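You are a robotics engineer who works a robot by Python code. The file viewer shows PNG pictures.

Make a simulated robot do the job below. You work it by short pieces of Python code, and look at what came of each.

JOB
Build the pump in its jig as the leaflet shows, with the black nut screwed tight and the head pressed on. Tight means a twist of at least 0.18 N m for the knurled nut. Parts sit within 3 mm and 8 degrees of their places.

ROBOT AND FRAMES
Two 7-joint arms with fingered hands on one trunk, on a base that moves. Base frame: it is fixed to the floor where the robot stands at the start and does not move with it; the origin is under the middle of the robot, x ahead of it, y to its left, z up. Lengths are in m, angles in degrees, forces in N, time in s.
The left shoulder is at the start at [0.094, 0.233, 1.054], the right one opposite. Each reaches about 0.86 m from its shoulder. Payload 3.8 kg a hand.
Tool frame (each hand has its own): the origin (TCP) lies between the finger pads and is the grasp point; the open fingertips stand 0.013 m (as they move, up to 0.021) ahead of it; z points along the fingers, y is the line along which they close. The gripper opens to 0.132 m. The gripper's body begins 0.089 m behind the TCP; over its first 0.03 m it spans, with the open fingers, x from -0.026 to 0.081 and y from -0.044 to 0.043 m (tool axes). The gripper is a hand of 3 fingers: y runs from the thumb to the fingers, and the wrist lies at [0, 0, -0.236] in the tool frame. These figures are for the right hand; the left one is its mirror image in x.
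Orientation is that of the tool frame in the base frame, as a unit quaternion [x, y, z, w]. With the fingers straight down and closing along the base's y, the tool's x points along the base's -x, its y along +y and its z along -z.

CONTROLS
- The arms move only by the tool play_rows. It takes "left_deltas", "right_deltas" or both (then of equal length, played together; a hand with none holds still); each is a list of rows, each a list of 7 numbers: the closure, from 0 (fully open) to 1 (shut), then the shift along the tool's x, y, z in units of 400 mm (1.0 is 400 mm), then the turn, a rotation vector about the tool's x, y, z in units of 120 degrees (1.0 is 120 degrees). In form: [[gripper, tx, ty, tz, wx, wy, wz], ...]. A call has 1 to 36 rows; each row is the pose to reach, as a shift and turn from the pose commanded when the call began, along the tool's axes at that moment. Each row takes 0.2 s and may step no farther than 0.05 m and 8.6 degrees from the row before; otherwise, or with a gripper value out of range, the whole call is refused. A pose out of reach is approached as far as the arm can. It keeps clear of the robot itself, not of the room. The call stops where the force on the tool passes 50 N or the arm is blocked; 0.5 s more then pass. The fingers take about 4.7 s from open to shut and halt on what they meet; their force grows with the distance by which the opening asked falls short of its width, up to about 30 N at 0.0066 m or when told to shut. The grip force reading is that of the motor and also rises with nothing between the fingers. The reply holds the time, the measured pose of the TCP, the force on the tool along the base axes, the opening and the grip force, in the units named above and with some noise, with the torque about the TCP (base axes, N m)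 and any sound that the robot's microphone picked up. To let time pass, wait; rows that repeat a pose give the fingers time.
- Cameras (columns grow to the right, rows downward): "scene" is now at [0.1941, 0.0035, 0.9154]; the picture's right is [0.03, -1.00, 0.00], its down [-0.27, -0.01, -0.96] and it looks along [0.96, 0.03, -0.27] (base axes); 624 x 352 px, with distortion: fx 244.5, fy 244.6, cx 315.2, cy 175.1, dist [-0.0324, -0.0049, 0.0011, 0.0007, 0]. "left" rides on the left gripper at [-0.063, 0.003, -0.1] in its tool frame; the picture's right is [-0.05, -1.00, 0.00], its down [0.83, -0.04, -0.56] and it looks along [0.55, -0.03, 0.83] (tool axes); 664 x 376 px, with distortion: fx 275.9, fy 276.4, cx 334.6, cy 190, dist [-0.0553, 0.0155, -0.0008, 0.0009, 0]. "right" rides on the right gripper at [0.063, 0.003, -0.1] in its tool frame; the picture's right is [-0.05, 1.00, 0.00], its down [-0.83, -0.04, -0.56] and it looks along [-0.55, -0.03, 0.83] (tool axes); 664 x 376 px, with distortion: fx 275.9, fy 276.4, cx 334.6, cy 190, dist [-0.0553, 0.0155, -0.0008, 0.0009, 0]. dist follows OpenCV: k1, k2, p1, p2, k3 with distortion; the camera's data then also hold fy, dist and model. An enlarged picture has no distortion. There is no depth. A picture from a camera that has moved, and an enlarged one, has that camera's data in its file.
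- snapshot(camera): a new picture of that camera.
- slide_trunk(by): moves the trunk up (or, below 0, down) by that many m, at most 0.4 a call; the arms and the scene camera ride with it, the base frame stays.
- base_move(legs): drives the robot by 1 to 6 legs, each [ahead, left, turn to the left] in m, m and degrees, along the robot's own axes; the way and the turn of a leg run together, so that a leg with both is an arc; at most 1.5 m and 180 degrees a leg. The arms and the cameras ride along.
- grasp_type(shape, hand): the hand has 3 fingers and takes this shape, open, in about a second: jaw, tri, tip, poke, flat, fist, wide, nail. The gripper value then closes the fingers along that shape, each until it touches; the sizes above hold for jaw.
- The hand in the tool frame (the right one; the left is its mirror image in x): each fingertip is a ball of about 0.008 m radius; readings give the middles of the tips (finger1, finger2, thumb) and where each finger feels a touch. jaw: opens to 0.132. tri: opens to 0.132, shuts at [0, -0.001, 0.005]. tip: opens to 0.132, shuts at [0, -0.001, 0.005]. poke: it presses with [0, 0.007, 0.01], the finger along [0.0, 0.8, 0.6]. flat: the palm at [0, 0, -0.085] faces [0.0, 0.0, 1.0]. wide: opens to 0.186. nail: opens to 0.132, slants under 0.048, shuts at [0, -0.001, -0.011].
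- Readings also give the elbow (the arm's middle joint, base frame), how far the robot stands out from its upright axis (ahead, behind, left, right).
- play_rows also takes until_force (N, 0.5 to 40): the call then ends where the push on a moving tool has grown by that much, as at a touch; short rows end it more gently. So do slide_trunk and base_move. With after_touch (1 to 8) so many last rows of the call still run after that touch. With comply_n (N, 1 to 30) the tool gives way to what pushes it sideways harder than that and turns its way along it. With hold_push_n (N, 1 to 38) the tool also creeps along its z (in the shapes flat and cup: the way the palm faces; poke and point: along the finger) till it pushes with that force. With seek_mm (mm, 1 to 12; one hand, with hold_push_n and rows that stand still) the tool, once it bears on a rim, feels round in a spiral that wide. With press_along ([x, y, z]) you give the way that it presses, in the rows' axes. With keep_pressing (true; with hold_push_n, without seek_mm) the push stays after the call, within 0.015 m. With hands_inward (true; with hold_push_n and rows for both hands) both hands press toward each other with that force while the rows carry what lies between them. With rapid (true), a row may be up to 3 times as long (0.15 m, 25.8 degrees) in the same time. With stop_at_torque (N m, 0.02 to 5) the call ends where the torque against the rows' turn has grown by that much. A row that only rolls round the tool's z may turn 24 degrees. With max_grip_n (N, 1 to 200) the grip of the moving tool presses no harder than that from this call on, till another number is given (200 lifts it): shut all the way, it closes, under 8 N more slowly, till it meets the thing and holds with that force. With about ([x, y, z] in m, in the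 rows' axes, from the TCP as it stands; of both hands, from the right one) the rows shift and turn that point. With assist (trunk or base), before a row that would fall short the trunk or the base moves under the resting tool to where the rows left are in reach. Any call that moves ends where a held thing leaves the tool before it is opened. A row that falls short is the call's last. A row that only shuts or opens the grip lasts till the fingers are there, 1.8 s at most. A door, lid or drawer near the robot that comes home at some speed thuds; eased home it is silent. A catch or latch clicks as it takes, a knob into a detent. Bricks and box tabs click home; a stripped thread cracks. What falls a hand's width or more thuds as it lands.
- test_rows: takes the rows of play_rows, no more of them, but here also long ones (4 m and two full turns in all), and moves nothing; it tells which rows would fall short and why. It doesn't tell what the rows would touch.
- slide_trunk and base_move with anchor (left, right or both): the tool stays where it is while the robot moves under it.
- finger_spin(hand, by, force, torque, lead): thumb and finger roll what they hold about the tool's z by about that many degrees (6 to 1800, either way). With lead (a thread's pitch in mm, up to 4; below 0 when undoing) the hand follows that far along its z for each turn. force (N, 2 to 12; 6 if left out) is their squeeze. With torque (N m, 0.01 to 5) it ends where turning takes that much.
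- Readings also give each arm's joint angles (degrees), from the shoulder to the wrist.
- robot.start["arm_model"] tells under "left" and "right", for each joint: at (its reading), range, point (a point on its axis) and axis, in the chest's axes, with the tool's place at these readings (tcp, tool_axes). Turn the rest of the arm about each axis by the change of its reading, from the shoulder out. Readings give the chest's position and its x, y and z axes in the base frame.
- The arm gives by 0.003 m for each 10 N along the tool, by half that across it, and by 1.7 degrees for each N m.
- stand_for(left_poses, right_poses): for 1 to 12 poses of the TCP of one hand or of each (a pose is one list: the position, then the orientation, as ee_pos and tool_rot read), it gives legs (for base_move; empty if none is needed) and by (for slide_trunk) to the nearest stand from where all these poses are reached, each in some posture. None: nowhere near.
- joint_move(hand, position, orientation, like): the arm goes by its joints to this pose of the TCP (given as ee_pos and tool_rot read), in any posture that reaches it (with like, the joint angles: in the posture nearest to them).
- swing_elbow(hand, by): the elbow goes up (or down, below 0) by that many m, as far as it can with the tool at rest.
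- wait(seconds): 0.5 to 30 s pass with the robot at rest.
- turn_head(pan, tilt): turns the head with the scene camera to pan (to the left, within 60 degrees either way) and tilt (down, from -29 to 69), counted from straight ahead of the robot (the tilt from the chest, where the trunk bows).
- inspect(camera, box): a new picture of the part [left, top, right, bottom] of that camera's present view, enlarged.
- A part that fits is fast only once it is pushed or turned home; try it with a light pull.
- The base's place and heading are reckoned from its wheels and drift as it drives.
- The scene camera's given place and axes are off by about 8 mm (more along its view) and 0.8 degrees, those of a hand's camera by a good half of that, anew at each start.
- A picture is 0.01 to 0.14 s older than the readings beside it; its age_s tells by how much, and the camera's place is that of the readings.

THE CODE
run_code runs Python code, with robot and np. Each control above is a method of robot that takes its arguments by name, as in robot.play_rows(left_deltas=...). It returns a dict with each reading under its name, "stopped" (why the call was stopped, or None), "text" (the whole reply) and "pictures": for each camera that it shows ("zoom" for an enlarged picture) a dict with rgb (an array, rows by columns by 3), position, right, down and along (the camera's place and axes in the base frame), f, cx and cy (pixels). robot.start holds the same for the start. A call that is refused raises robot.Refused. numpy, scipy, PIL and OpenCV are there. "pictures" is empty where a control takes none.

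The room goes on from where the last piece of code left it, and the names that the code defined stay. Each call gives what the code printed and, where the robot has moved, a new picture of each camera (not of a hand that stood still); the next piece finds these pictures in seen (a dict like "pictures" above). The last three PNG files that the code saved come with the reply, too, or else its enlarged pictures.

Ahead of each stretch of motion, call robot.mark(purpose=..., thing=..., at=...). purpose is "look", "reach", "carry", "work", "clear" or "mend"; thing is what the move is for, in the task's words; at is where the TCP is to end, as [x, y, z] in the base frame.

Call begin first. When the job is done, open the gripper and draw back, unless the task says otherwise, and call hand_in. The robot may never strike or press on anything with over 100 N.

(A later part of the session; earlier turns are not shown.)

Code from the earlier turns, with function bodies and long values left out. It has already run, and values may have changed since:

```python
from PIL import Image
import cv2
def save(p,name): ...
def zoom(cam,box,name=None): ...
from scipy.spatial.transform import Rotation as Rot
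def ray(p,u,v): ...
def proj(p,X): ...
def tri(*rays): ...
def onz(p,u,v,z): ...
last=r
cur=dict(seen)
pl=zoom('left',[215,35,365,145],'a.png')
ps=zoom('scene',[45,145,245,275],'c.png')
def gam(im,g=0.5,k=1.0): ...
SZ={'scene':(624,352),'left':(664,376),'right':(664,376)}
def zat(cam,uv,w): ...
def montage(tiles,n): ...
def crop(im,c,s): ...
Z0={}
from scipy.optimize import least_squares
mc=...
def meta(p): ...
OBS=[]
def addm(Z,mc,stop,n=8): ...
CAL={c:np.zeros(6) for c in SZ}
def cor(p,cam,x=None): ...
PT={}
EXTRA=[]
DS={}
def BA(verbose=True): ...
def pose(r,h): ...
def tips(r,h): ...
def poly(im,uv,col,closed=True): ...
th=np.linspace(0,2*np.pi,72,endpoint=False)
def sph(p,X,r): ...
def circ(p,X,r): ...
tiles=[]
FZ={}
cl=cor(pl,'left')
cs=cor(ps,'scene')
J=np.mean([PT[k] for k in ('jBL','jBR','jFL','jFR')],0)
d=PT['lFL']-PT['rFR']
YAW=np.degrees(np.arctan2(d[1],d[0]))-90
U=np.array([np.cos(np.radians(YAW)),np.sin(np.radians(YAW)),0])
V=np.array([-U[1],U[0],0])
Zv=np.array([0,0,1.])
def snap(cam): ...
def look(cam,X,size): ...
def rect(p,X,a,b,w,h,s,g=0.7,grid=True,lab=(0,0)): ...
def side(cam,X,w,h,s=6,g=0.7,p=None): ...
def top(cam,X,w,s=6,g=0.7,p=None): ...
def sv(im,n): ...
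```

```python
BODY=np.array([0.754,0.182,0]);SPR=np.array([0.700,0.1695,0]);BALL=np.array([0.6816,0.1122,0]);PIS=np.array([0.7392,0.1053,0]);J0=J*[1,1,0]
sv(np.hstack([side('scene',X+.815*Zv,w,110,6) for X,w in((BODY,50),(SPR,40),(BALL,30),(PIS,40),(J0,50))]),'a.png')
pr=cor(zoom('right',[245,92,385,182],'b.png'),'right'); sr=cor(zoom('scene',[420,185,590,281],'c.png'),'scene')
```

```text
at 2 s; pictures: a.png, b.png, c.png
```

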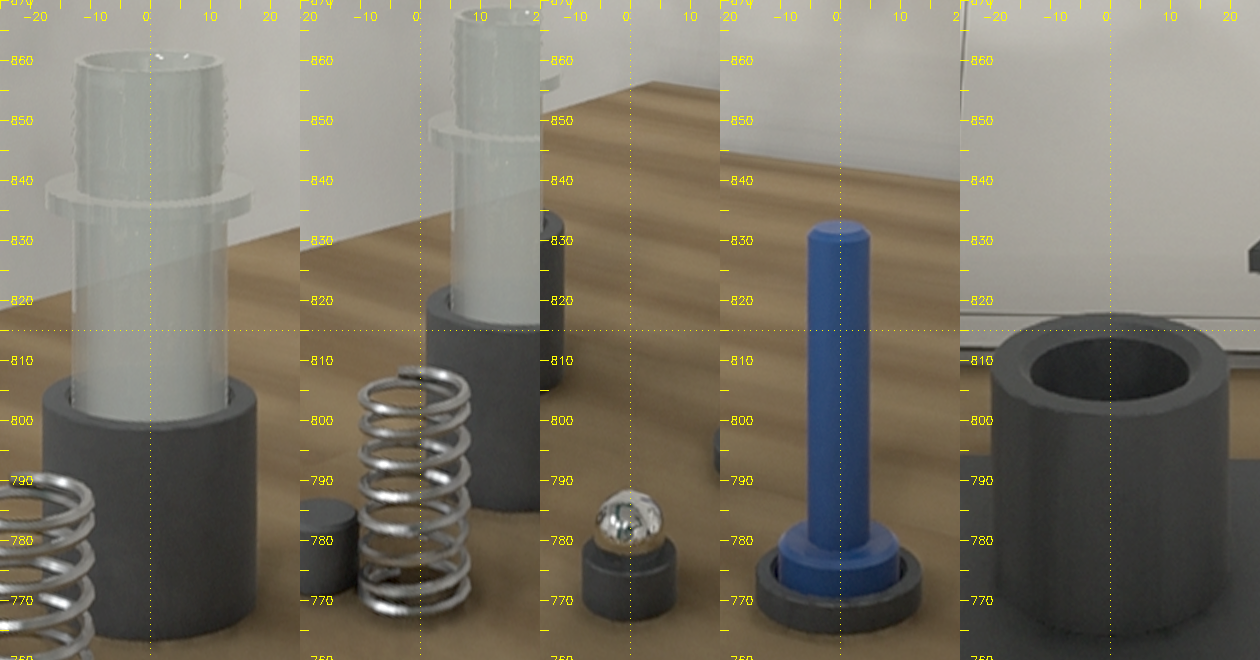

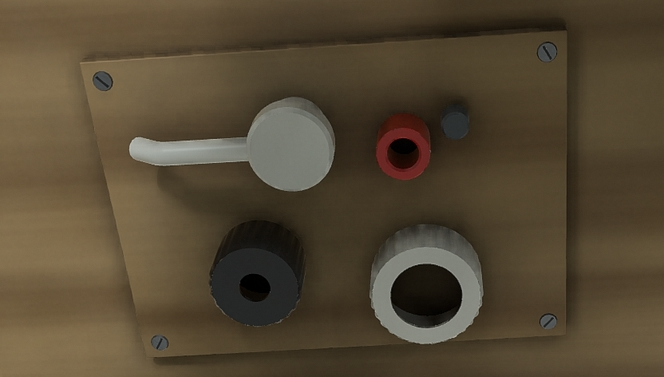

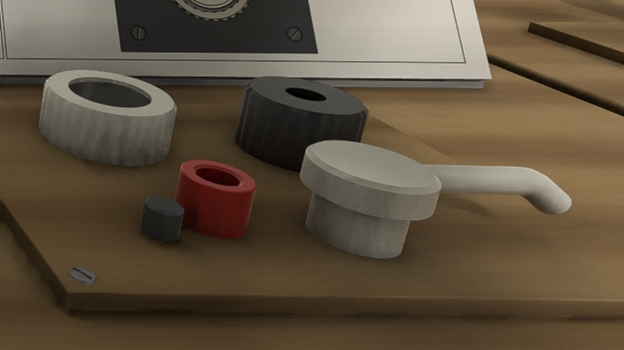

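```python
RP={}
for k,a,b in [('white',(426,296),(110,92)),('black',(255,287),(306,94)),('red',(402,154),(218,174)),('head',(290,149),(371,165))]:
    RP[k],e=tri(ray(pr,*a),ray(sr,*b));print(k,RP[k],e)
sv(np.hstack([side('scene',RP[k]*[1,1,0]+.785*Zv,w,50,7) for k,w in(('white',50),('black',45),('red',35),('head',50))]),'a.png')
pj=look('left',J0+.795*Zv,0.05)
pj2=dict(pj);pj2['rgb']=gam(pj['rgb'],1,5)
sv(np.vstack([np.hstack([top('left',J0+.8095*Zv,50,8),top('right',J0+.8095*Zv,50,8),top('left',J0+.786*Zv,50,8,p=pj2)]),
 np.hstack([top('left',BODY+.8595*Zv,50,8),top('left',BODY+.78*Zv,50,8),top('left',SPR+.805*Zv,50,8)])]),'b.png')
```

```text
white [ 0.6806 -0.2109  0.7885] [0.00016164359079168358, 0.00016164359079176707]
black [ 0.6593 -0.27    0.7928] [9.946176383774794e-05, 9.946176383777568e-05]
red [ 0.6262 -0.2054  0.7863] [0.00015621499057075517, 0.00015621499057085606]
head [ 0.6122 -0.241   0.7938] [0.00010796163433959533, 0.00010796163433955563]
at 2 s; pictures: a.png, b.png
```

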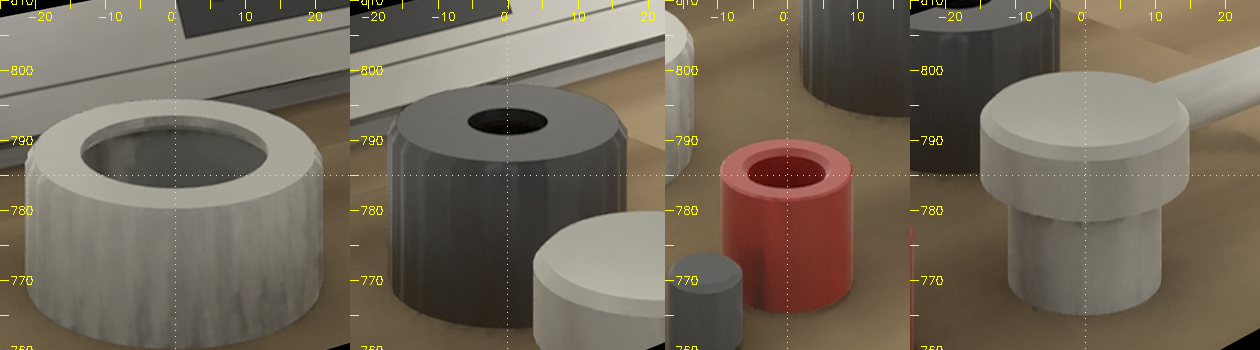

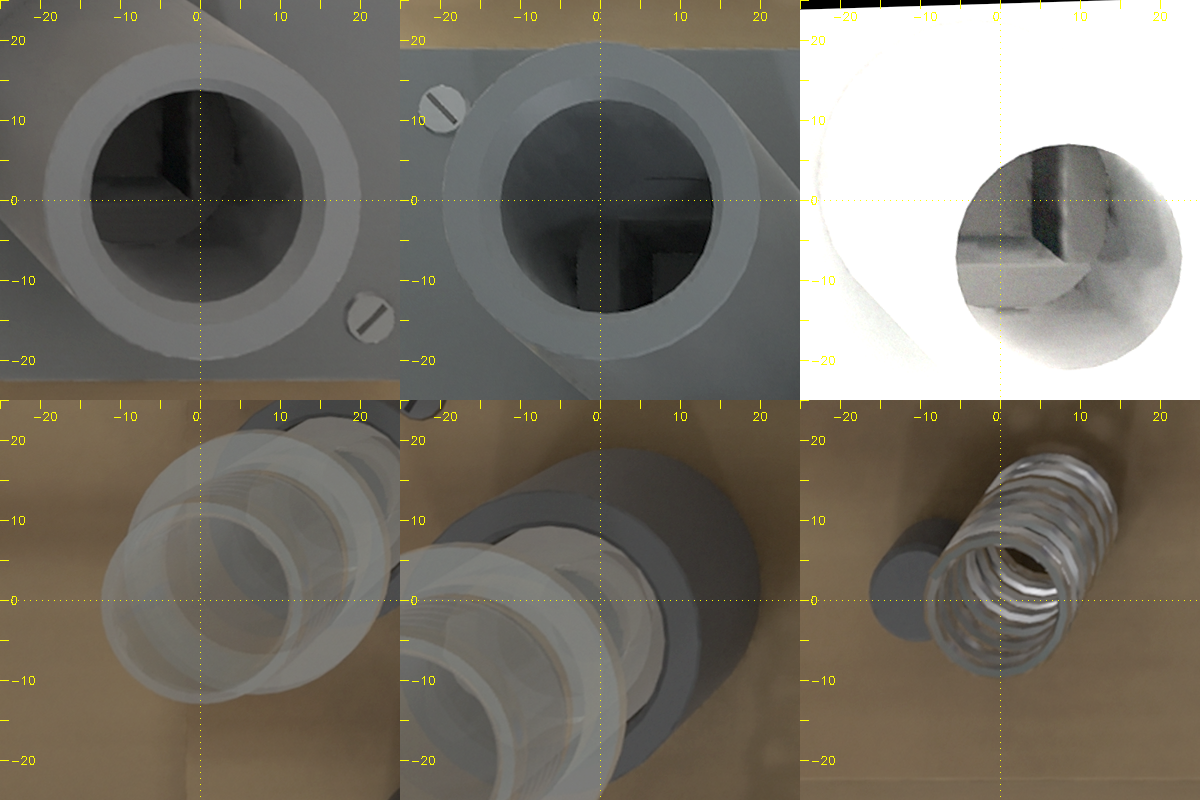

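```python
RD=Rot.from_quat([0,1,0,0])
def ori(yaw): return Rot.from_euler('z',YAW+yaw,degrees=True)*RD   # yaw relative to the table
GR={'left':0.0,'right':0.0}
def clo(gap): return float(np.clip(1-gap/0.132,0,1))
def mkrows(h,pts,R1=None,g=None,step=0.03,nmin=2,astep=7.0,gspan=(0,1),rspan=(0,1),rad=0.02):
    p0,R0=pose(last,h); P=[p0]+[np.array(p,float) for p in pts]; path=[P[0]]
    for i in range(1,len(P)-1):
        a,b,c=P[i-1],P[i],P[i+1]; la=np.linalg.norm(a-b); lc=np.linalg.norm(c-b)
        A=b+(a-b)/la*min(rad,la/2); C=b+(c-b)/lc*min(rad,lc/2)
        path+=[(1-t)**2*A+2*t*(1-t)*b+t*t*C for t in np.linspace(0,1,12)]
    path=np.array(path+[P[-1]]); s=np.r_[0,np.cumsum(np.linalg.norm(np.diff(path,axis=0),axis=1))]
    rv=np.zeros(3) if R1 is None else (R0.inv()*R1).as_rotvec(degrees=True)
    g0=GR[h]; g=g0 if g is None else g
    n=int(np.ceil(max(nmin,1.5*s[-1]/step,1.5*np.linalg.norm(rv)/astep/(rspan[1]-rspan[0]),abs(g-g0)/0.042/(gspan[1]-gspan[0]))));n=min(n,36)
    rows=[]
    for t in np.arange(1,n+1)/n:
        e=3*t*t-2*t**3; x=np.array([np.interp(e*s[-1],s,path[:,k]) for k in range(3)])
        er=np.clip((e-rspan[0])/(rspan[1]-rspan[0]),0,1); eg=np.clip((t-gspan[0])/(gspan[1]-gspan[0]),0,1)
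        rows.append([float(g0+(g-g0)*eg)]+list(R0.inv().apply(x-p0)/0.4)+list(rv*er/120))
    return [[float(v) for v in r] for r in rows]
def st(h,r=None):
    r=r or last; p,R=pose(r,h); e=(R*ori(0).inv()).as_euler('zyx',degrees=True)
    print(f"t={r['t']} stop={r['stopped']} pos={p} yaw/tilt={e.round(1)} F={r[h+'_contact_force']} T={r[h+'_ft_torque']} gap={r[h+'_finger_gap']} grip={r[h+'_grasp_force']}\n  tips={r[h+'_fingertips']} q={r[h+'_joint angles']}")
    known=set(robot.start)
    for l in r['text'].split('\n'):
        if l.split(':')[0] not in known: print('  >',l)
def play(h,rows,**kw):
    global last
    last=robot.play_rows(**{h+'_deltas':rows},**kw); GR[h]=rows[-1][0]; st(h); return last
def go(h,pts,R1=None,g=None,kw={},**k): return play(h,mkrows(h,pts,R1,g,**k),**kw)
def snaps():
    for c in SZ: snap(c)
BODY=np.array([0.7538,0.1820,0])
tgt=BODY-0.002*V+0.895*Zv
rows=mkrows('left',[tgt+0.05*Zv,tgt],ori(0),clo(0.05),rad=0.05)
print(robot.test_rows(left_deltas=rows)['text'])
robot.mark(purpose='reach',thing='pump body',at=list(tgt-0.039*Zv))
last=robot.grasp_type(shape='tip',hand='left');st('left')
play('left',rows);snaps()
```

```text
every row is in reach
left fingertips at the last pose, as now bent (base frame): [[0.778, 0.251, 0.89], [0.755, 0.255, 0.89], [0.739, 0.106, 0.891]]
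t=3.1 stop=None pos=[0.745  0.0784 1.0552] yaw/tilt=[-1.1  0.  -0. ] F=[0.3, 0.1, 0.2] T=[-0.01, 0.0, -0.01] gap=0.1319 grip=0.1
  tips=[[-0.012, 0.0744, 0.0053], [0.0114, 0.0744, 0.0047], [-0.0002, -0.0749, 0.0036]] q=[128.5, 61.0, -56.2, 95.7, -69.5, 115.2, -19.0]
t=6.5 stop=None pos=[0.7527 0.1804 0.8935] yaw/tilt=[-0.1  0.  -0. ] F=[0.1, -0.2, 0.0] T=[-0.01, 0.02, 0.01] gap=0.0435 grip=0.1
  tips=[[-0.0116, 0.028, 0.0042], [0.0125, 0.0286, 0.0047], [0.0005, -0.0262, 0.0019]] q=[117.8, 83.6, -74.9, 116.4, -76.0, 90.2, -29.0]
  > left joints allow a turn about the tool's z of: [140.0, -200.0]
at 7 s; pictures: scene, left
```

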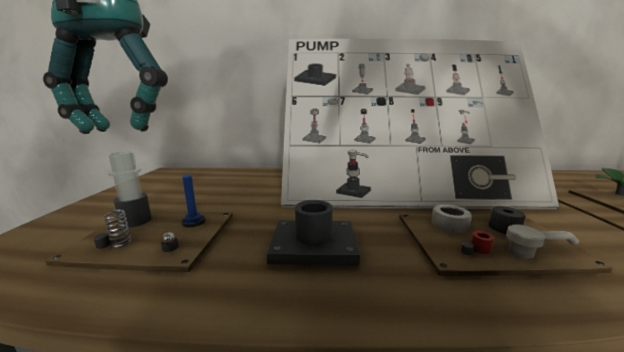

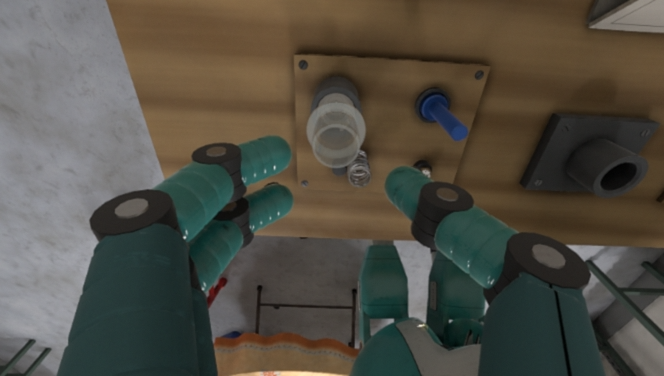

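```python
def slot_t(ang,s=12):
    n=int(6.4*s)|1; y,x=(np.mgrid[:n,:n]-n//2)/s; a=x*np.cos(ang)+y*np.sin(ang); b=-x*np.sin(ang)+y*np.cos(ang)
    t=cv2.GaussianBlur(((abs(a)<2.65)&(abs(b)<0.5)).astype(np.float32),(0,0),1.5); m=((abs(a)<3.1)&(abs(b)<1.4)).astype(np.float32)
    t=(t-(t*m).sum()/m.sum())*m; return -t/np.linalg.norm(t),m
TS=[slot_t(a) for a in np.radians(np.arange(0,180,5))]
def find_screw(cam,k):
    q=cor(cur[cam],cam); uv=proj(q,PT[k])[0]; W,H=SZ[cam]
    if (PT[k]-q['position'])@q['along']<0.03 or not(8<uv[0]<W-8 and 8<uv[1]<H-8): return None
    p=zat(cam,uv,100); q=cor(p,cam); s=12
    im=rect(q,PT[k],-V,U,13,13,s,1,False); g=im.astype(np.float32).mean(2); best=(-1,)
    for t,m in TS:
        a=cv2.matchTemplate(g,t,cv2.TM_CCORR); s1=cv2.matchTemplate(g,m,cv2.TM_CCORR); s2=cv2.matchTemplate(g*g,m,cv2.TM_CCORR)
        c=a/np.sqrt(np.maximum(s2-s1*s1/m.sum(),0)+m.sum()*2); _,mx,_,loc=cv2.minMaxLoc(c)
        if mx>best[0]: best=(mx,np.array(loc)+t.shape[0]//2)
    d=(best[1]-13*s/2)/s/1000; X=PT[k]-V*d[0]-U*d[1]
    im=gam(im,.6).copy(); cv2.circle(im,tuple(int(v) for v in best[1]),2,(255,0,0)); cv2.putText(im,f"{cam[0]}{k} {best[0]:.2f}",(2,12),0,.4,(255,255,0))
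    return best[0],meta(p),proj(q,X)[0],im,X-PT[k]
SCR=[k for k in PT if len(k)==3]; STOP=[0]
def addscrews(cams,thr=0.75,name=None):
    STOP[0]+=1; tiles=[]
    for cam in cams:
        for k in SCR:
            r=find_screw(cam,k)
            if r is None: continue
            tiles.append(r[3])
            if r[0]>thr: OBS.append((cam,STOP[0],r[1],k,r[2])); print(cam,k,round(r[0],2),(r[4]*1000).round(2))
    if name: sv(montage(tiles,8),name)
addscrews(['left'],name='a.png');BA()
def tipview(cam,h,size=0.07,extra=None):
    T=tips(last,h); q=look(cam,pose(last,h)[0],size); im=gam(q['rgb'],.6).copy()
    for X in T: poly(im,sph(q,X,.008),(255,255,0))
    if extra: extra(im,q)
    return cv2.resize(im,(664,376))
sv(montage([tipview('left','left'),tipview('scene','left'),tipview('right','left')],2),'b.png')
```

```text
left jBL 0.91 [-0.87  0.33  0.  ]
left jBR 0.93 [-0.87  0.76  0.  ]
left jFL 0.94 [-0.69  0.39  0.  ]
left lBL 0.9 [-0.8  -0.19  0.  ]
left lBR 0.94 [-0.93  0.01  0.  ]
left lFL 0.87 [-0.67  0.04  0.  ]
rms px 0.2214579982576882 max 0.5369754540623717 cost 9.20580377285318
scene [ 6.4091  3.0839 -0.3384] [-0.286  -0.481  -0.0721] sd [1.9294 2.428  2.2783]
left [-0.4602 -0.9487  2.084 ] [-0.0712 -0.2785  0.072 ] sd [1.9415 2.2409 2.4287]
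right [ 1.3019  1.1451 -4.3574] [ 0.2309 -0.1893 -0.4318] sd [1.9107 2.2044 2.4278]
jBL [ 0.7061 -0.0082  0.7766] [2.2088 1.8837 2.4812]
jBR [ 0.6929 -0.0787  0.7766] [2.2208 1.8952 2.4815]
jFL [0.6532 0.0017 0.7766] [2.1989 1.8682 2.481 ]
jFR [ 0.64   -0.0689  0.7766] [2.2089 1.875  2.4809]
lBL [0.7823 0.2027 0.7707] [2.2986 2.0107 2.4902]
lBR [0.7572 0.0695 0.7707] [2.2288 1.9158 2.4885]
lFL [0.6784 0.2223 0.7707] [2.2733 2.0055 2.4881]
lFR [0.6533 0.089  0.7706] [2.2079 1.8942 2.4871]
rBL [ 0.7124 -0.1695  0.7707] [2.2735 1.9612 2.4895]
rBR [ 0.6836 -0.3222  0.7706] [2.3983 2.1616 2.489 ]
rFL [ 0.6084 -0.1501  0.7707] [2.2487 1.9189 2.4879]
rFR [ 0.5798 -0.3028  0.7707] [2.3889 2.1167 2.4911]
at 7 s; pictures: a.png, b.png
```

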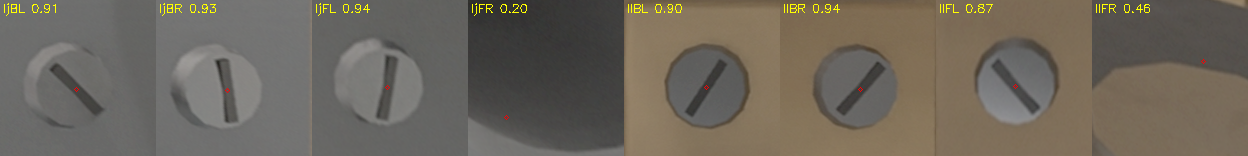

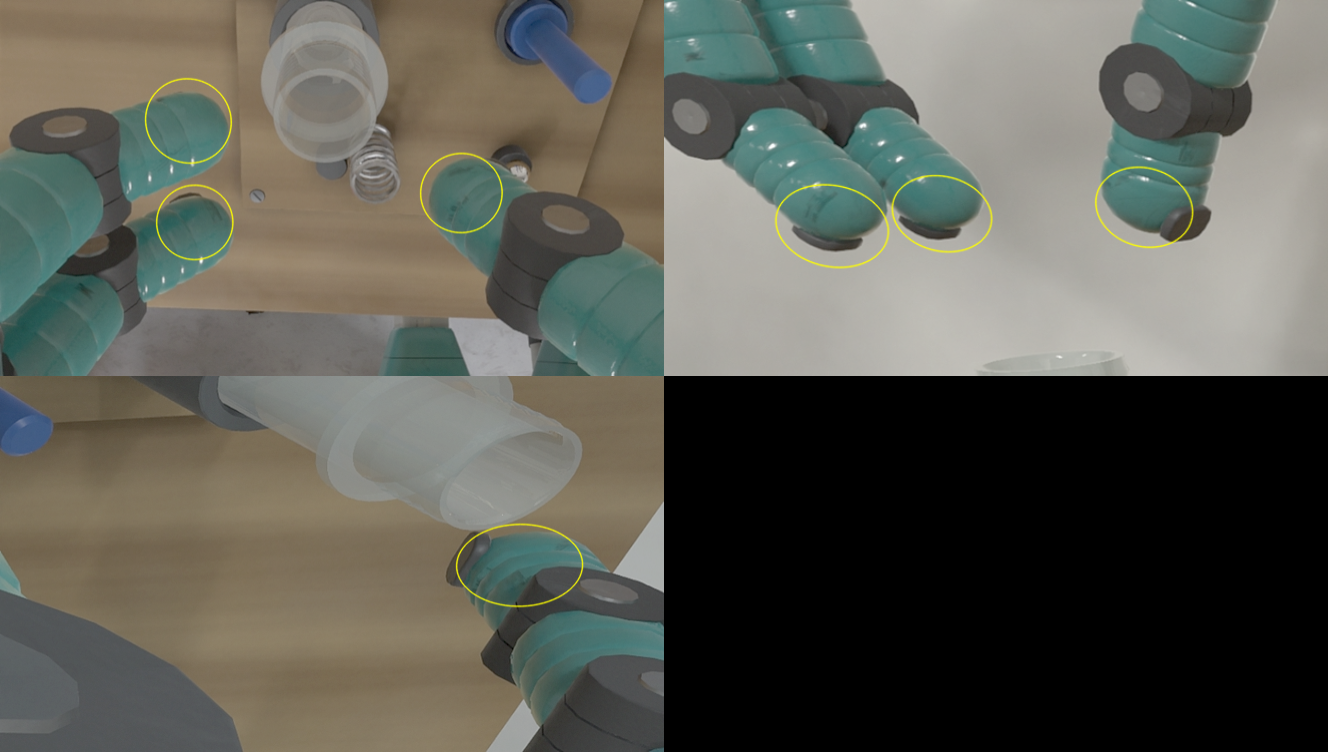

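```python
def uncor_meta(p,cam,stop):
    m=meta(p); ref=[o[2] for o in OBS if o[0]==cam and o[1]==stop][0]
    for k in('position','right','down','along'): m[k]=ref[k]
    return m
for k,a,b in [('Body',(160,188),(263,25)),('Ball',(437,292),(390,243)),('Piston',(418,176),(439,83))]:
    OBS.append(('left',0,uncor_meta(pl,'left',0),k,np.array(a,float)));OBS.append(('scene',0,uncor_meta(ps,'scene',0),k,np.array(b,float)))
for k,a,b in [('White',(426,296),(110,92)),('Black',(255,287),(306,94)),('Sleeve',(402,154),(218,174)),('Head',(290,149),(371,165))]:
    OBS.append(('right',0,uncor_meta(pr,'right',0),k,np.array(a,float)));OBS.append(('scene',0,uncor_meta(sr,'scene',0),k,np.array(b,float)))
ANCH={'z':0.7741}
EXTRA.append(lambda C,P,D: np.array([(P['jBL'][2]-ANCH['z'])/0.0005]))
BA()
r=robot.snapshot(camera='left');print(r.keys())
B=PT['Body']*[1,1,0]
p=look('left',B+.79*Zv,0.06);sv(gam(p['rgb'],1,2),'a.png')
sv(montage([tipview('left','left'),tipview('scene','left')],2),'b.png')
sv(np.hstack([top('left',PT['Body'],50,10),top('left',B+.778*Zv,50,10)]),'c.png')
```

```text
rms px 0.22906044460011535 max 0.5430150145361949 cost 11.333719681822394
scene [ 6.4174  5.4566 -0.0869] [-0.2749 -0.4797 -0.0724] sd [1.9235 0.9226 2.2247]
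left [-0.5348 -2.1524  3.9147] [-0.08   -0.2884  0.0689] sd [1.9381 1.8907 1.6042]
right [ 1.1952  0.212  -2.5858] [ 0.2912 -0.1907 -0.4404] sd [1.9057 1.9681 1.7556]
Ball [0.681  0.1123 0.7788] [2.2302 1.918  0.6081]
Black [ 0.659  -0.2709  0.79  ] [2.3418 2.0571 0.6599]
Body [0.7534 0.1823 0.8566] [2.271  1.9817 0.6557]
Head [ 0.6118 -0.2418  0.791 ] [2.3021 2.0002 0.6247]
Piston [0.7387 0.1054 0.8293] [2.2327 1.927  0.641 ]
Sleeve [ 0.6258 -0.2061  0.7835] [2.2802 1.9617 0.6254]
White [ 0.6802 -0.2116  0.7857] [2.3069 1.9872 0.658 ]
jBL [ 0.706  -0.0081  0.7742] [2.2049 1.8783 0.4901]
jBR [ 0.6928 -0.0788  0.7741] [2.2166 1.8864 0.5009]
jFL [0.653  0.0018 0.7742] [2.195  1.8633 0.5011]
jFR [ 0.6398 -0.0689  0.7742] [2.2047 1.867  0.5029]
lBL [0.7823 0.2029 0.7682] [2.2941 2.0034 0.5161]
lBR [0.7571 0.0696 0.7682] [2.2248 1.9116 0.5104]
lFL [0.6782 0.2225 0.7682] [2.2696 1.9932 0.5115]
lFR [0.6531 0.0891 0.7682] [2.2037 1.8887 0.5103]
rBL [ 0.7122 -0.1696  0.7682] [2.2676 1.9444 0.5109]
rBR [ 0.6834 -0.3224  0.7682] [2.3929 2.1194 0.5144]
rFL [ 0.6082 -0.1502  0.7682] [2.2426 1.9026 0.5107]
rFR [ 0.5796 -0.3029  0.7682] [2.3849 2.0752 0.5155]
dict_keys(['stopped', 'text', 'taken', 'pictures'])
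at 7 s; pictures: a.png, b.png, c.png
```

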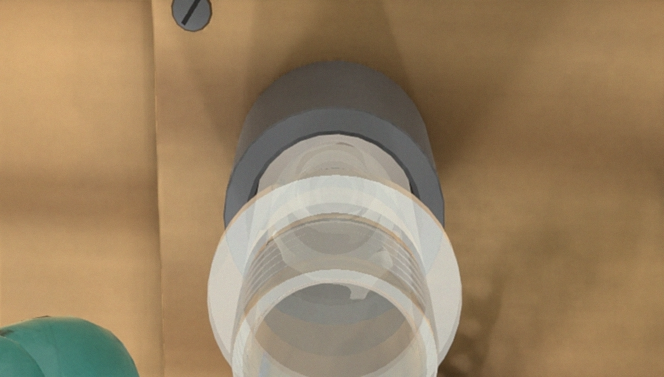

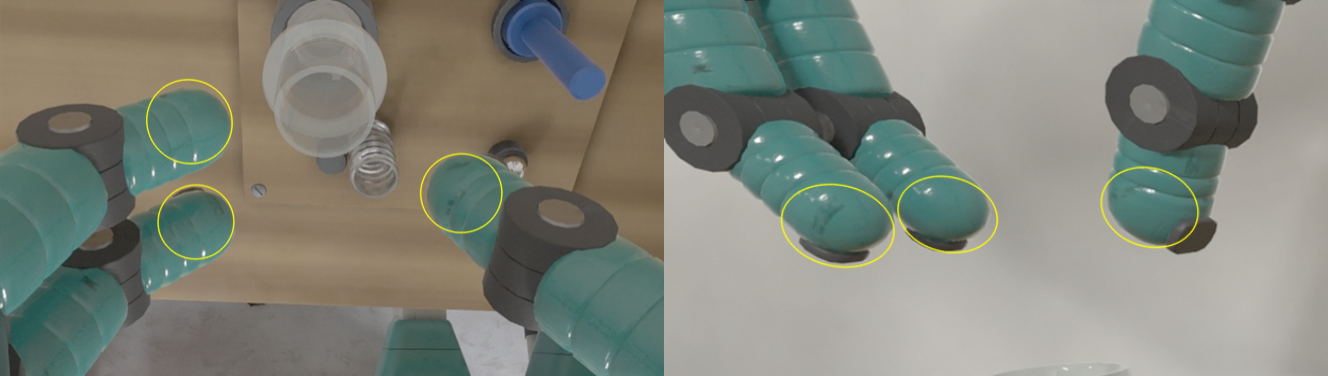

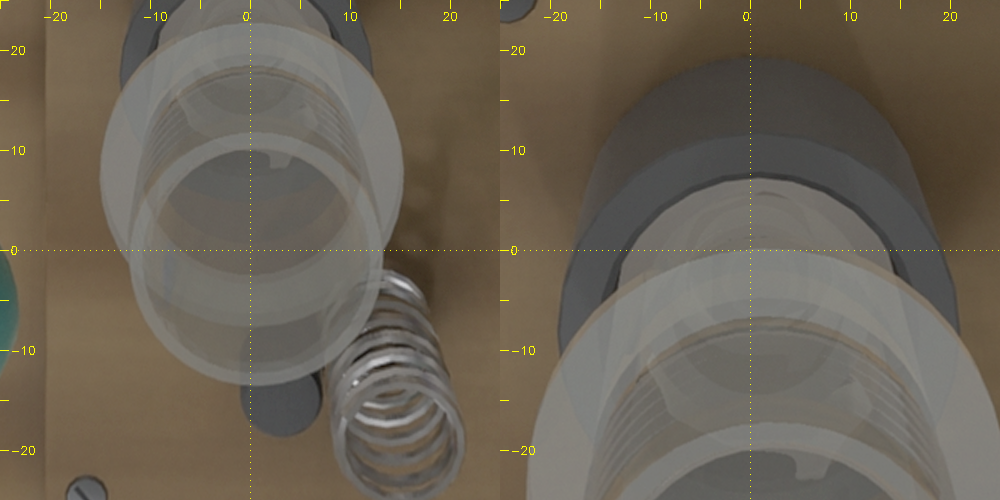

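```python
B=PT['Body']*[1,1,0]-0.0005*V-0.0005*U
tgt=B-ori(0).apply([0.0002,0.0022,0])+0.852*Zv
robot.mark(purpose='reach',thing='pump body',at=list(tgt))
rows=mkrows('left',[tgt],ori(0),clo(0.04),step=0.015)
rows+=[[1.0]+rows[-1][1:]]
play('left',rows,max_grip_n=14);snaps()
sv(np.hstack([top('left',PT['Body'],50,10),side('scene',B+.84*Zv,60,50,10)]),'a.png')
sv(montage([tipview('left','left'),tipview('scene','left')],2),'b.png')
```

```text
t=9.5 stop=None pos=[0.7523 0.1801 0.8544] yaw/tilt=[-0.1 -0.   0.1] F=[-0.1, -0.1, 0.4] T=[0.02, 0.0, 0.02] gap=0.0182 grip=10.1
  tips=[[-0.0118, 0.0158, 0.0052], [0.0118, 0.017, 0.0046], [0.0, -0.0172, 0.0041]] q=[113.2, 82.8, -76.3, 117.7, -80.4, 85.8, -28.3]
  > left_touch: [[-0.0074, 0.011, 0.0054], [0.0092, 0.0115, 0.0045], [0.0007, -0.011, 0.0029]]
  > left joints allow a turn about the tool's z of: [140.0, -200.0]
at 10 s; pictures: scene, left, a.png, b.png
```

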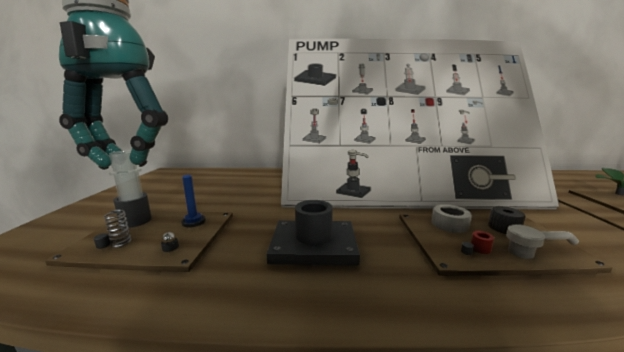

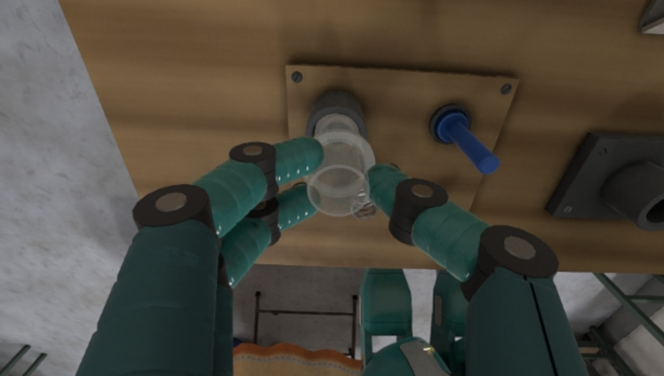

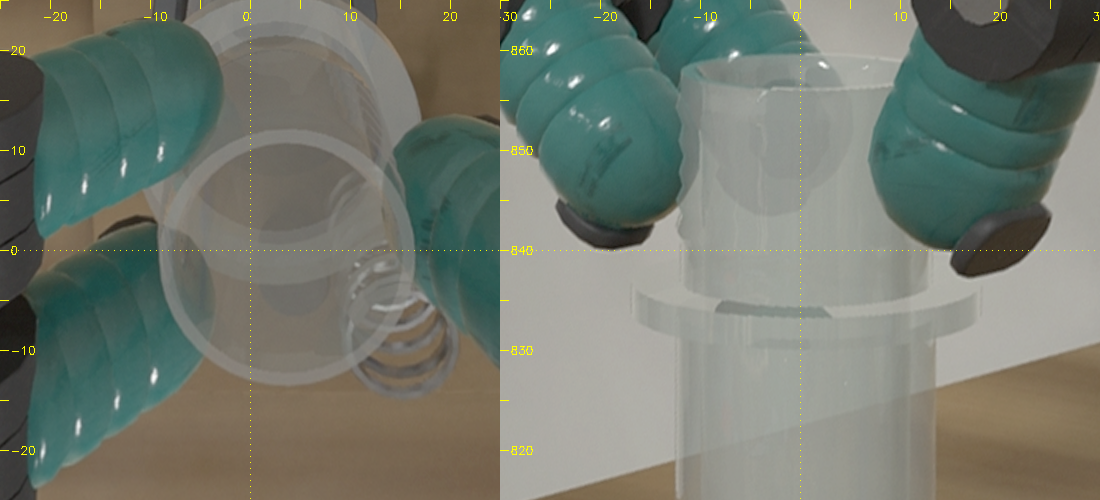

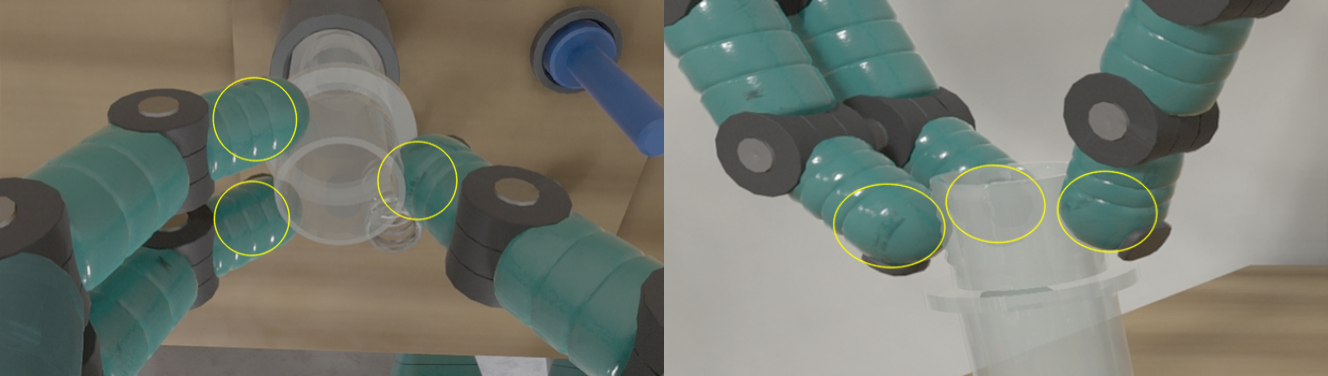

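```python
for c in ('left','scene'):
    print(c,'last',last['pictures'].get(c,{}).get('position'),'cur',cur[c]['position'],'seen',seen[c]['position'],cur[c]['along'],seen[c]['along'])
r=robot.snapshot(camera='left');print(r['text'],r['taken'],r['pictures']['left']['position'])
snaps()
for cam in SZ:
    for k in SCR:
        f=find_screw(cam,k)
        if f and f[0]>.7: print(cam,k,round(f[0],2),(f[4]*1000).round(2))
sv(np.hstack([top('left',PT['Body'],50,8),top('right',PT['Body'],50,8),side('scene',B+.84*Zv,60,50,8)]),'a.png')
sv(np.hstack([last['pictures']['left']['rgb'],cur['left']['rgb']]) if 'left' in last['pictures'] else cur['left']['rgb'],'b.png')
```

```text
left last None cur [0.8157 0.1704 0.9546] seen [0.8157 0.1704 0.9546] [-0.5507  0.0765 -0.8311] [-0.5507  0.0765 -0.8311]
scene last None cur [0.4404 0.0046 0.915 ] seen [0.4404 0.0046 0.915 ] [ 0.9485 -0.1643 -0.2709] [ 0.9485 -0.1643 -0.2709]
taken  [0.8157 0.1704 0.9546]
scene jBL 0.88 [-0.11 -0.15  0.  ]
scene jBR 0.9 [-0.18 -0.05  0.  ]
scene jFL 0.89 [-0.05  0.18  0.  ]
scene jFR 0.88 [0.05 0.25 0.  ]
scene lBR 0.85 [0.36 0.1  0.  ]
scene lFL 0.84 [0.21 0.21 0.  ]
scene lFR 0.85 [0.1  0.07 0.  ]
scene rBL 0.82 [-0.21  0.21  0.  ]
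scene rFL 0.92 [0. 0. 0.]
scene rFR 0.84 [-0.1  -0.07  0.  ]
left jBL 0.89 [-0.16 -2.18  0.  ]
left jFL 0.91 [-0.25 -2.24  0.  ]
left lBL 0.89 [-0.08 -2.19  0.  ]
left lBR 0.94 [-0.09 -2.27  0.  ]
right jBL 0.88 [ 0.07 -0.1   0.  ]
right jBR 0.91 [-0.02 -0.08  0.  ]
right jFL 0.94 [ 0.07 -0.1   0.  ]
right jFR 0.91 [-0.03 -0.16  0.  ]
right lFL 0.92 [0.11 0.15 0.  ]
right lFR 0.92 [-0.03 -0.16  0.  ]
right rBL 0.93 [ 0.07 -0.1   0.  ]
right rBR 0.92 [ 0.04 -0.26  0.  ]
right rFL 0.89 [ 0.05 -0.18  0.  ]
right rFR 0.93 [ 0.08 -0.02  0.  ]
at 10 s; pictures: a.png, b.png
```

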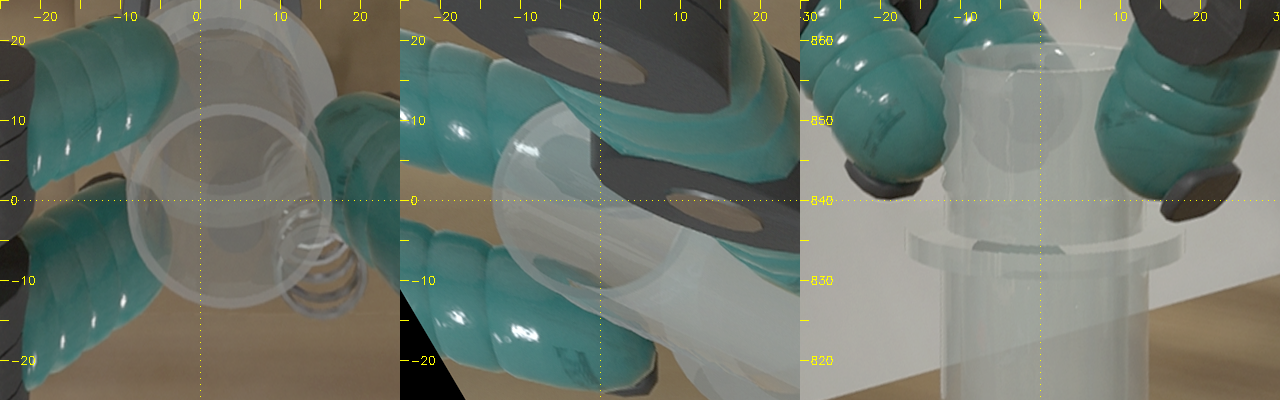

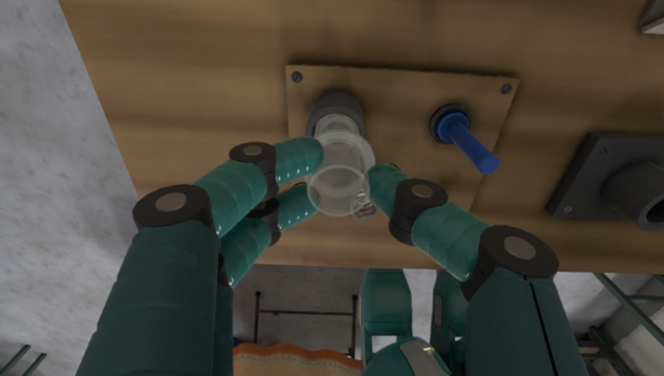

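```python
J0=np.mean([PT[k] for k in ('jBL','jBR','jFL','jFR')],0)*[1,1,0]
robot.mark(purpose='carry',thing='pump body',at=list(J0+0.86*Zv))
p0,_=pose(last,'left')
go('left',[p0+0.075*Zv],step=0.02);snaps()
def chk(cams=SZ):
    for cam in cams:
        e=[(k,f[4]) for k in SCR for f in [find_screw(cam,k)] if f and f[0]>.75]
        print(cam,' '.join(f"{k}:{v[0]*1000:.1f},{v[1]*1000:.1f}" for k,v in e))
chk()
sv(np.hstack([side('scene',B+.89*Zv,60,110,6),np.vstack([top('right',B+.848*Zv,55,6),top('left',B+.848*Zv,55,6)]),side('scene',B+.85*Zv,40,44,15)]),'a.png')
sv(montage([tipview('left','left'),tipview('scene','left')],2),'b.png')
```

```text
t=11.0 stop=None pos=[0.7525 0.1792 0.9283] yaw/tilt=[-0.1  0.  -0. ] F=[-0.3, 0.6, -0.3] T=[0.01, -0.01, 0.0] gap=0.0183 grip=9.7
  tips=[[-0.0118, 0.0158, 0.0052], [0.0118, 0.017, 0.0046], [0.0, -0.0172, 0.0041]] q=[121.2, 83.5, -73.2, 114.1, -72.8, 94.3, -29.7]
  > left_touch: [[-0.008, 0.011, 0.0053], [0.0093, 0.012, 0.0054], [0.0014, -0.0117, 0.0041]]
  > left joints allow a turn about the tool's z of: [140.0, -200.0]
scene jBL:-0.2,-0.2 jBR:-0.3,-0.0 jFL:-0.1,0.2 jFR:-0.1,0.2 lBR:0.3,0.0 lFL:0.1,0.1 lFR:0.0,0.0 rBL:-0.2,0.1 rFL:-0.2,0.0 rFR:-0.2,0.0
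left jBL:0.1,-0.2 jBR:-0.0,-0.1 jFL:-0.0,-0.2 lBL:0.3,-0.3 lBR:0.1,-0.3 lFR:0.1,-0.2 rFL:-0.1,0.1
right jBL:0.1,-0.1 jBR:-0.0,-0.1 jFL:0.1,-0.1 jFR:-0.0,-0.2 lFL:0.1,0.1 lFR:-0.0,-0.2 rBL:0.1,-0.1 rBR:0.1,-0.3 rFL:0.1,-0.2 rFR:0.1,-0.0
at 11 s; pictures: scene, left, a.png, b.png
```

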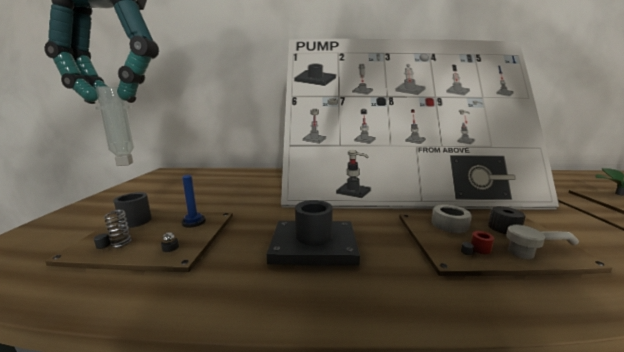

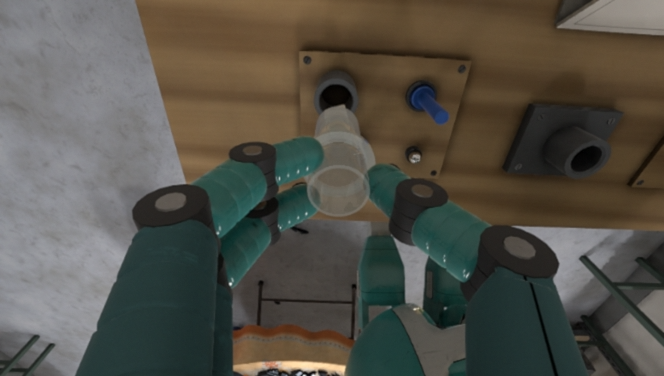

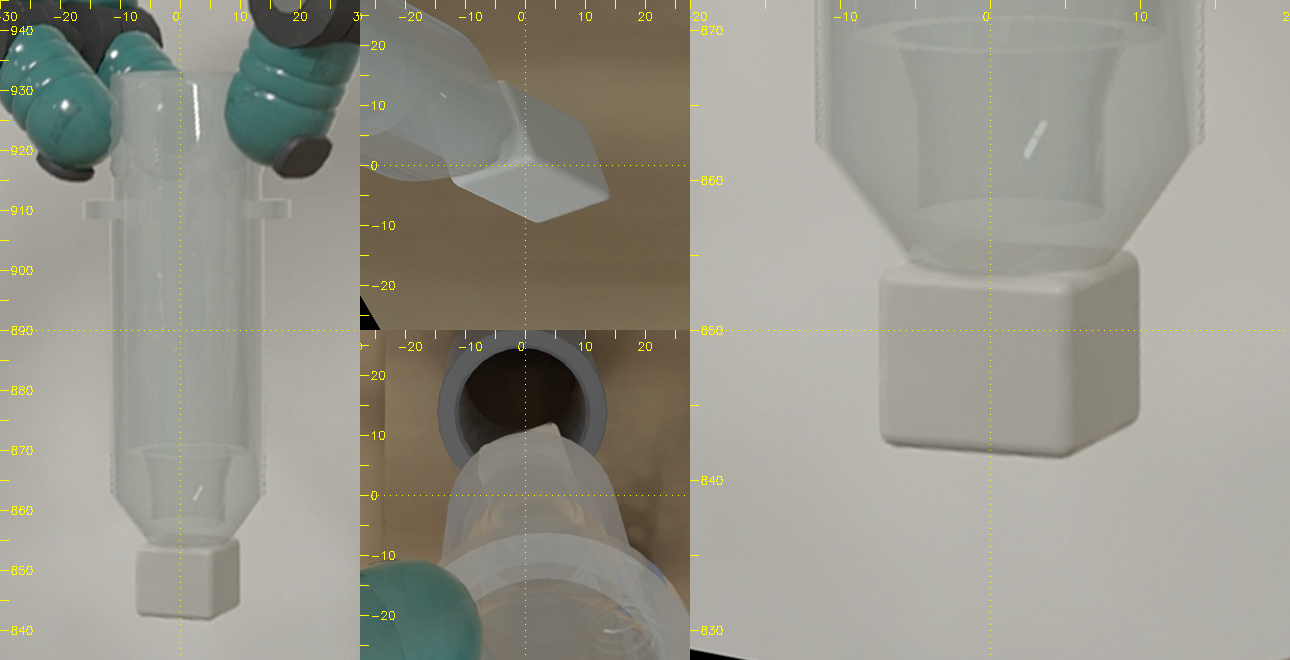

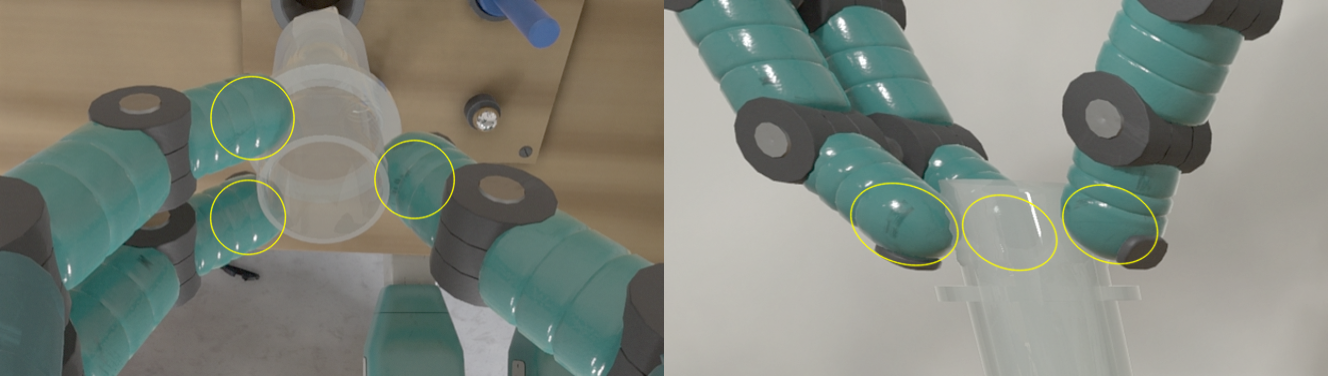

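```python
ADJ={c:np.zeros(6) for c in SZ}
_cor=cor
def cor(p,cam,x=None): return _cor(p,cam,CAL[cam]+ADJ[cam] if x is None else x)
LOG=[]
def loc(cam,add=True):
    ADJ[cam]=np.zeros(6)
    e=[(k,f[1],f[2]) for k in SCR for f in [find_screw(cam,k)] if f and f[0]>.78]
    if len(e)<2: print(cam,'too few screws',len(e)); return
    f=lambda x: np.concatenate([(proj(_cor(m,cam,CAL[cam]+x),PT[k])[0]-uv)/0.6 for k,m,uv in e]+[x/np.r_[[.001]*3,[np.radians(.1)]*3]])
    s=least_squares(f,np.zeros(6),x_scale=.001,loss='soft_l1'); ADJ[cam]=s.x
    msg=''
    if cam!='scene':
        p,R=pose(last,cam); off=R.inv().apply(cor(cur[cam],cam)['position']-p); LOG.append((cam,off,p,R)); msg=f'cam in tool {off*1000}'
    print(cam,len(e),'adj',(s.x[:3]*1000).round(1),np.degrees(s.x[3:]).round(2),'res',np.abs(s.fun[:-6]).max().round(1),msg)
def see(cams=SZ):
    for c in cams: snap(c); loc(c)
see()
tgt=J0-ori(-19.5).apply([0,0.0015,0])+0.899*Zv
p0,_=pose(last,'left')
rows=mkrows('left',[tgt*[1,1,0]+0.932*Zv,tgt],ori(-19.6),rad=0.03)
print(robot.test_rows(left_deltas=rows)['text'])
play('left',rows);see()
sv(np.hstack([side('scene',J0+.85*Zv,50,110,7),side('right',J0+.85*Zv,50,110,7),np.vstack([top('right',J0+.819*Zv,55,7),top('left',J0+.819*Zv,55,7)])]),'a.png')
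```

```text
scene 10 adj [0.1 0.1 0.1] [ 0.02 -0.02 -0.02] res 2.0 
left 7 adj [-0.5  0.3  0.3] [ 0.02  0.08 -0.04] res 0.9 cam in tool [-63.7375   6.1983 -96.3897]
right 10 adj [ 0.4  0.1 -0. ] [ 0.03 -0.04 -0.  ] res 0.9 cam in tool [  62.8145    4.6612 -102.763 ]
every row is in reach
left fingertips at the last pose, as now bent (base frame): [[0.692, -0.032, 0.894], [0.672, -0.019, 0.894], [0.664, -0.055, 0.895]]
t=13.9 stop=None pos=[ 0.6731 -0.0401  0.8986] yaw/tilt=[-19.6   0.1   0.3] F=[-0.2, -0.1, -0.1] T=[0.0, 0.01, 0.0] gap=0.0183 grip=9.7
  tips=[[-0.0118, 0.0158, 0.0052], [0.0118, 0.017, 0.0046], [0.0, -0.0172, 0.0041]] q=[127.2, 46.4, -75.3, 107.9, -76.4, 90.5, -18.6]
  > left_touch: [[-0.0081, 0.011, 0.0047], [0.0089, 0.0128, 0.0041], [0.0015, -0.0105, 0.0039]]
  > left joints allow a turn about the tool's z of: [150.0, -210.0]
scene 10 adj [0.1 0.  0.1] [ 0.01 -0.02 -0.01] res 2.0 
left 7 adj [-2.  -0.4 -0.6] [ 0.09  0.1  -0.02] res 1.4 cam in tool [-61.607    7.2225 -96.6021]
right 9 adj [ 0.5  0.1 -0. ] [ 0.02 -0.04 -0.01] res 1.0 cam in tool [  62.8582    4.7481 -102.767 ]
at 14 s; pictures: scene, left, a.png
```

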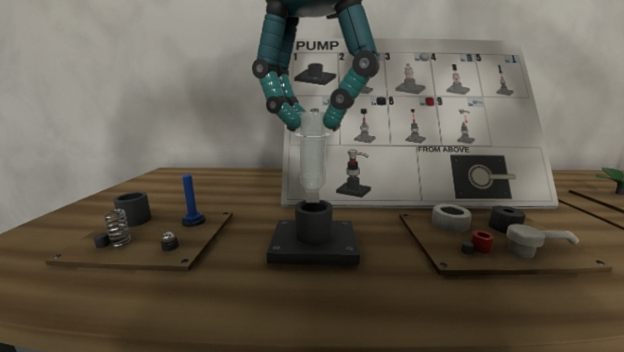

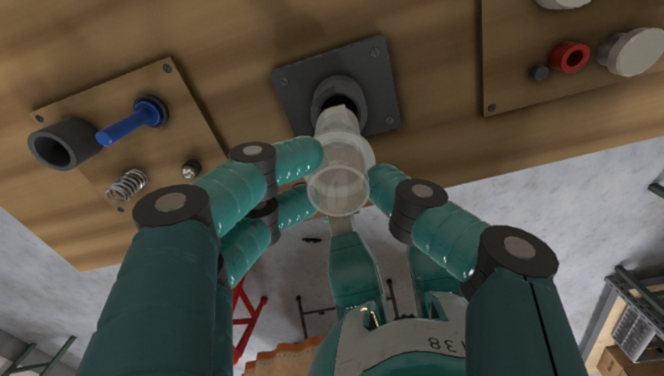

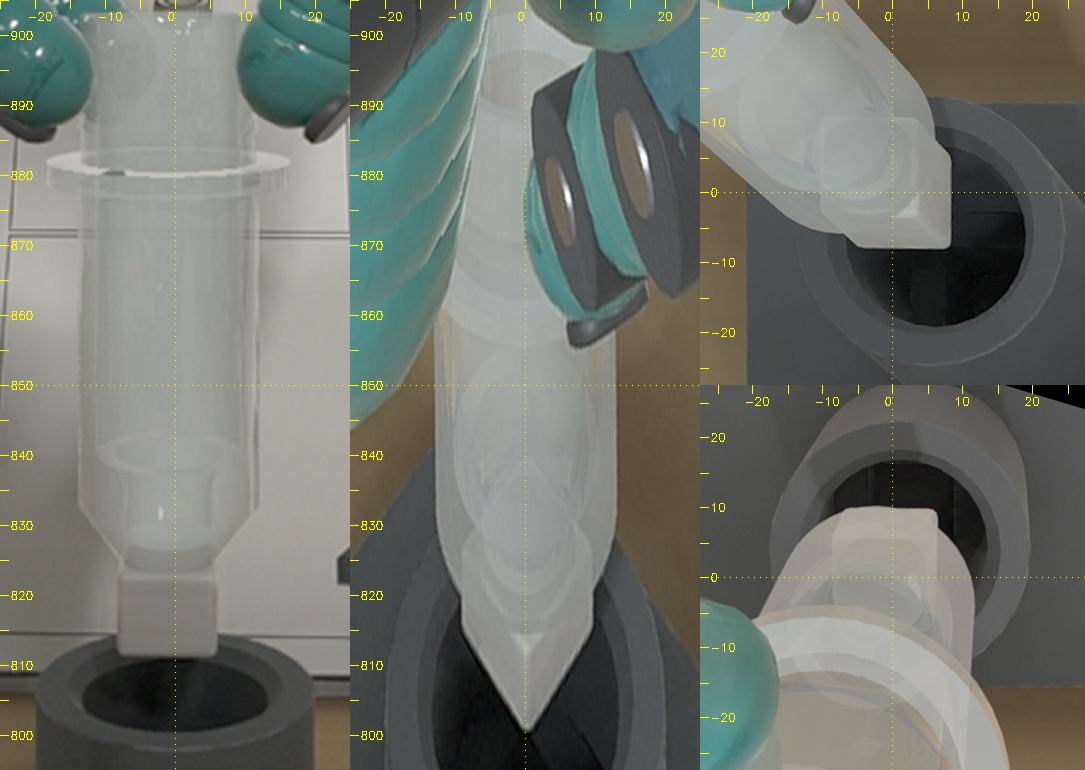

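```python
p0,_=pose(last,'left'); d=-0.0013*U-0.001*V
go('left',[p0+d-0.012*Zv,p0+d-0.046*Zv],step=0.008,rad=0.005,kw=dict(until_force=5));see()
sv(np.hstack([side('scene',J0+.83*Zv,50,90,8),side('right',J0+.83*Zv,50,90,8),np.vstack([top('right',J0+.862*Zv,45,8),top('left',J0+.862*Zv,45,8)])]),'a.png')
```

```text
t=16.7 stop=stopped in row 9 (left hand): the force on the tool changed by as much as was asked; the commanded pose now lies on the row's line, as far along as the tool got pos=[ 0.6719 -0.0412  0.8575] yaw/tilt=[-19.4   0.1   0. ] F=[0.8, 0.1, 2.2] T=[0.01, -0.02, 0.01] gap=0.0183 grip=12.5
  tips=[[-0.0118, 0.0158, 0.0052], [0.012, 0.016, 0.005], [0.0, -0.0172, 0.0041]] q=[123.5, 45.3, -77.5, 109.3, -81.0, 87.4, -17.4]
  > left_touch: [[-0.0077, 0.0114, 0.0049], [0.0087, 0.0115, 0.0048], [0.0003, -0.0105, 0.0042]]
  > left joints allow a turn about the tool's z of: [150.0, -190.0]
  > stopped in row 9 (left hand): the force on the tool changed by as much as was asked; the commanded pose now lies on the row's line, as far along as the tool got
scene 10 adj [0.2 0.1 0.1] [ 0.02 -0.03 -0.01] res 2.2 
left 6 adj [-2.2 -0.2  0. ] [0.08 0.13 0.07] res 1.6 cam in tool [-62.1124   6.7042 -97.4099]
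right 9 adj [ 0.4  0.1 -0.1] [ 0.03 -0.03 -0.01] res 0.9 cam in tool [  62.7341    4.7536 -102.8181]
at 17 s; pictures: scene, left, a.png
```

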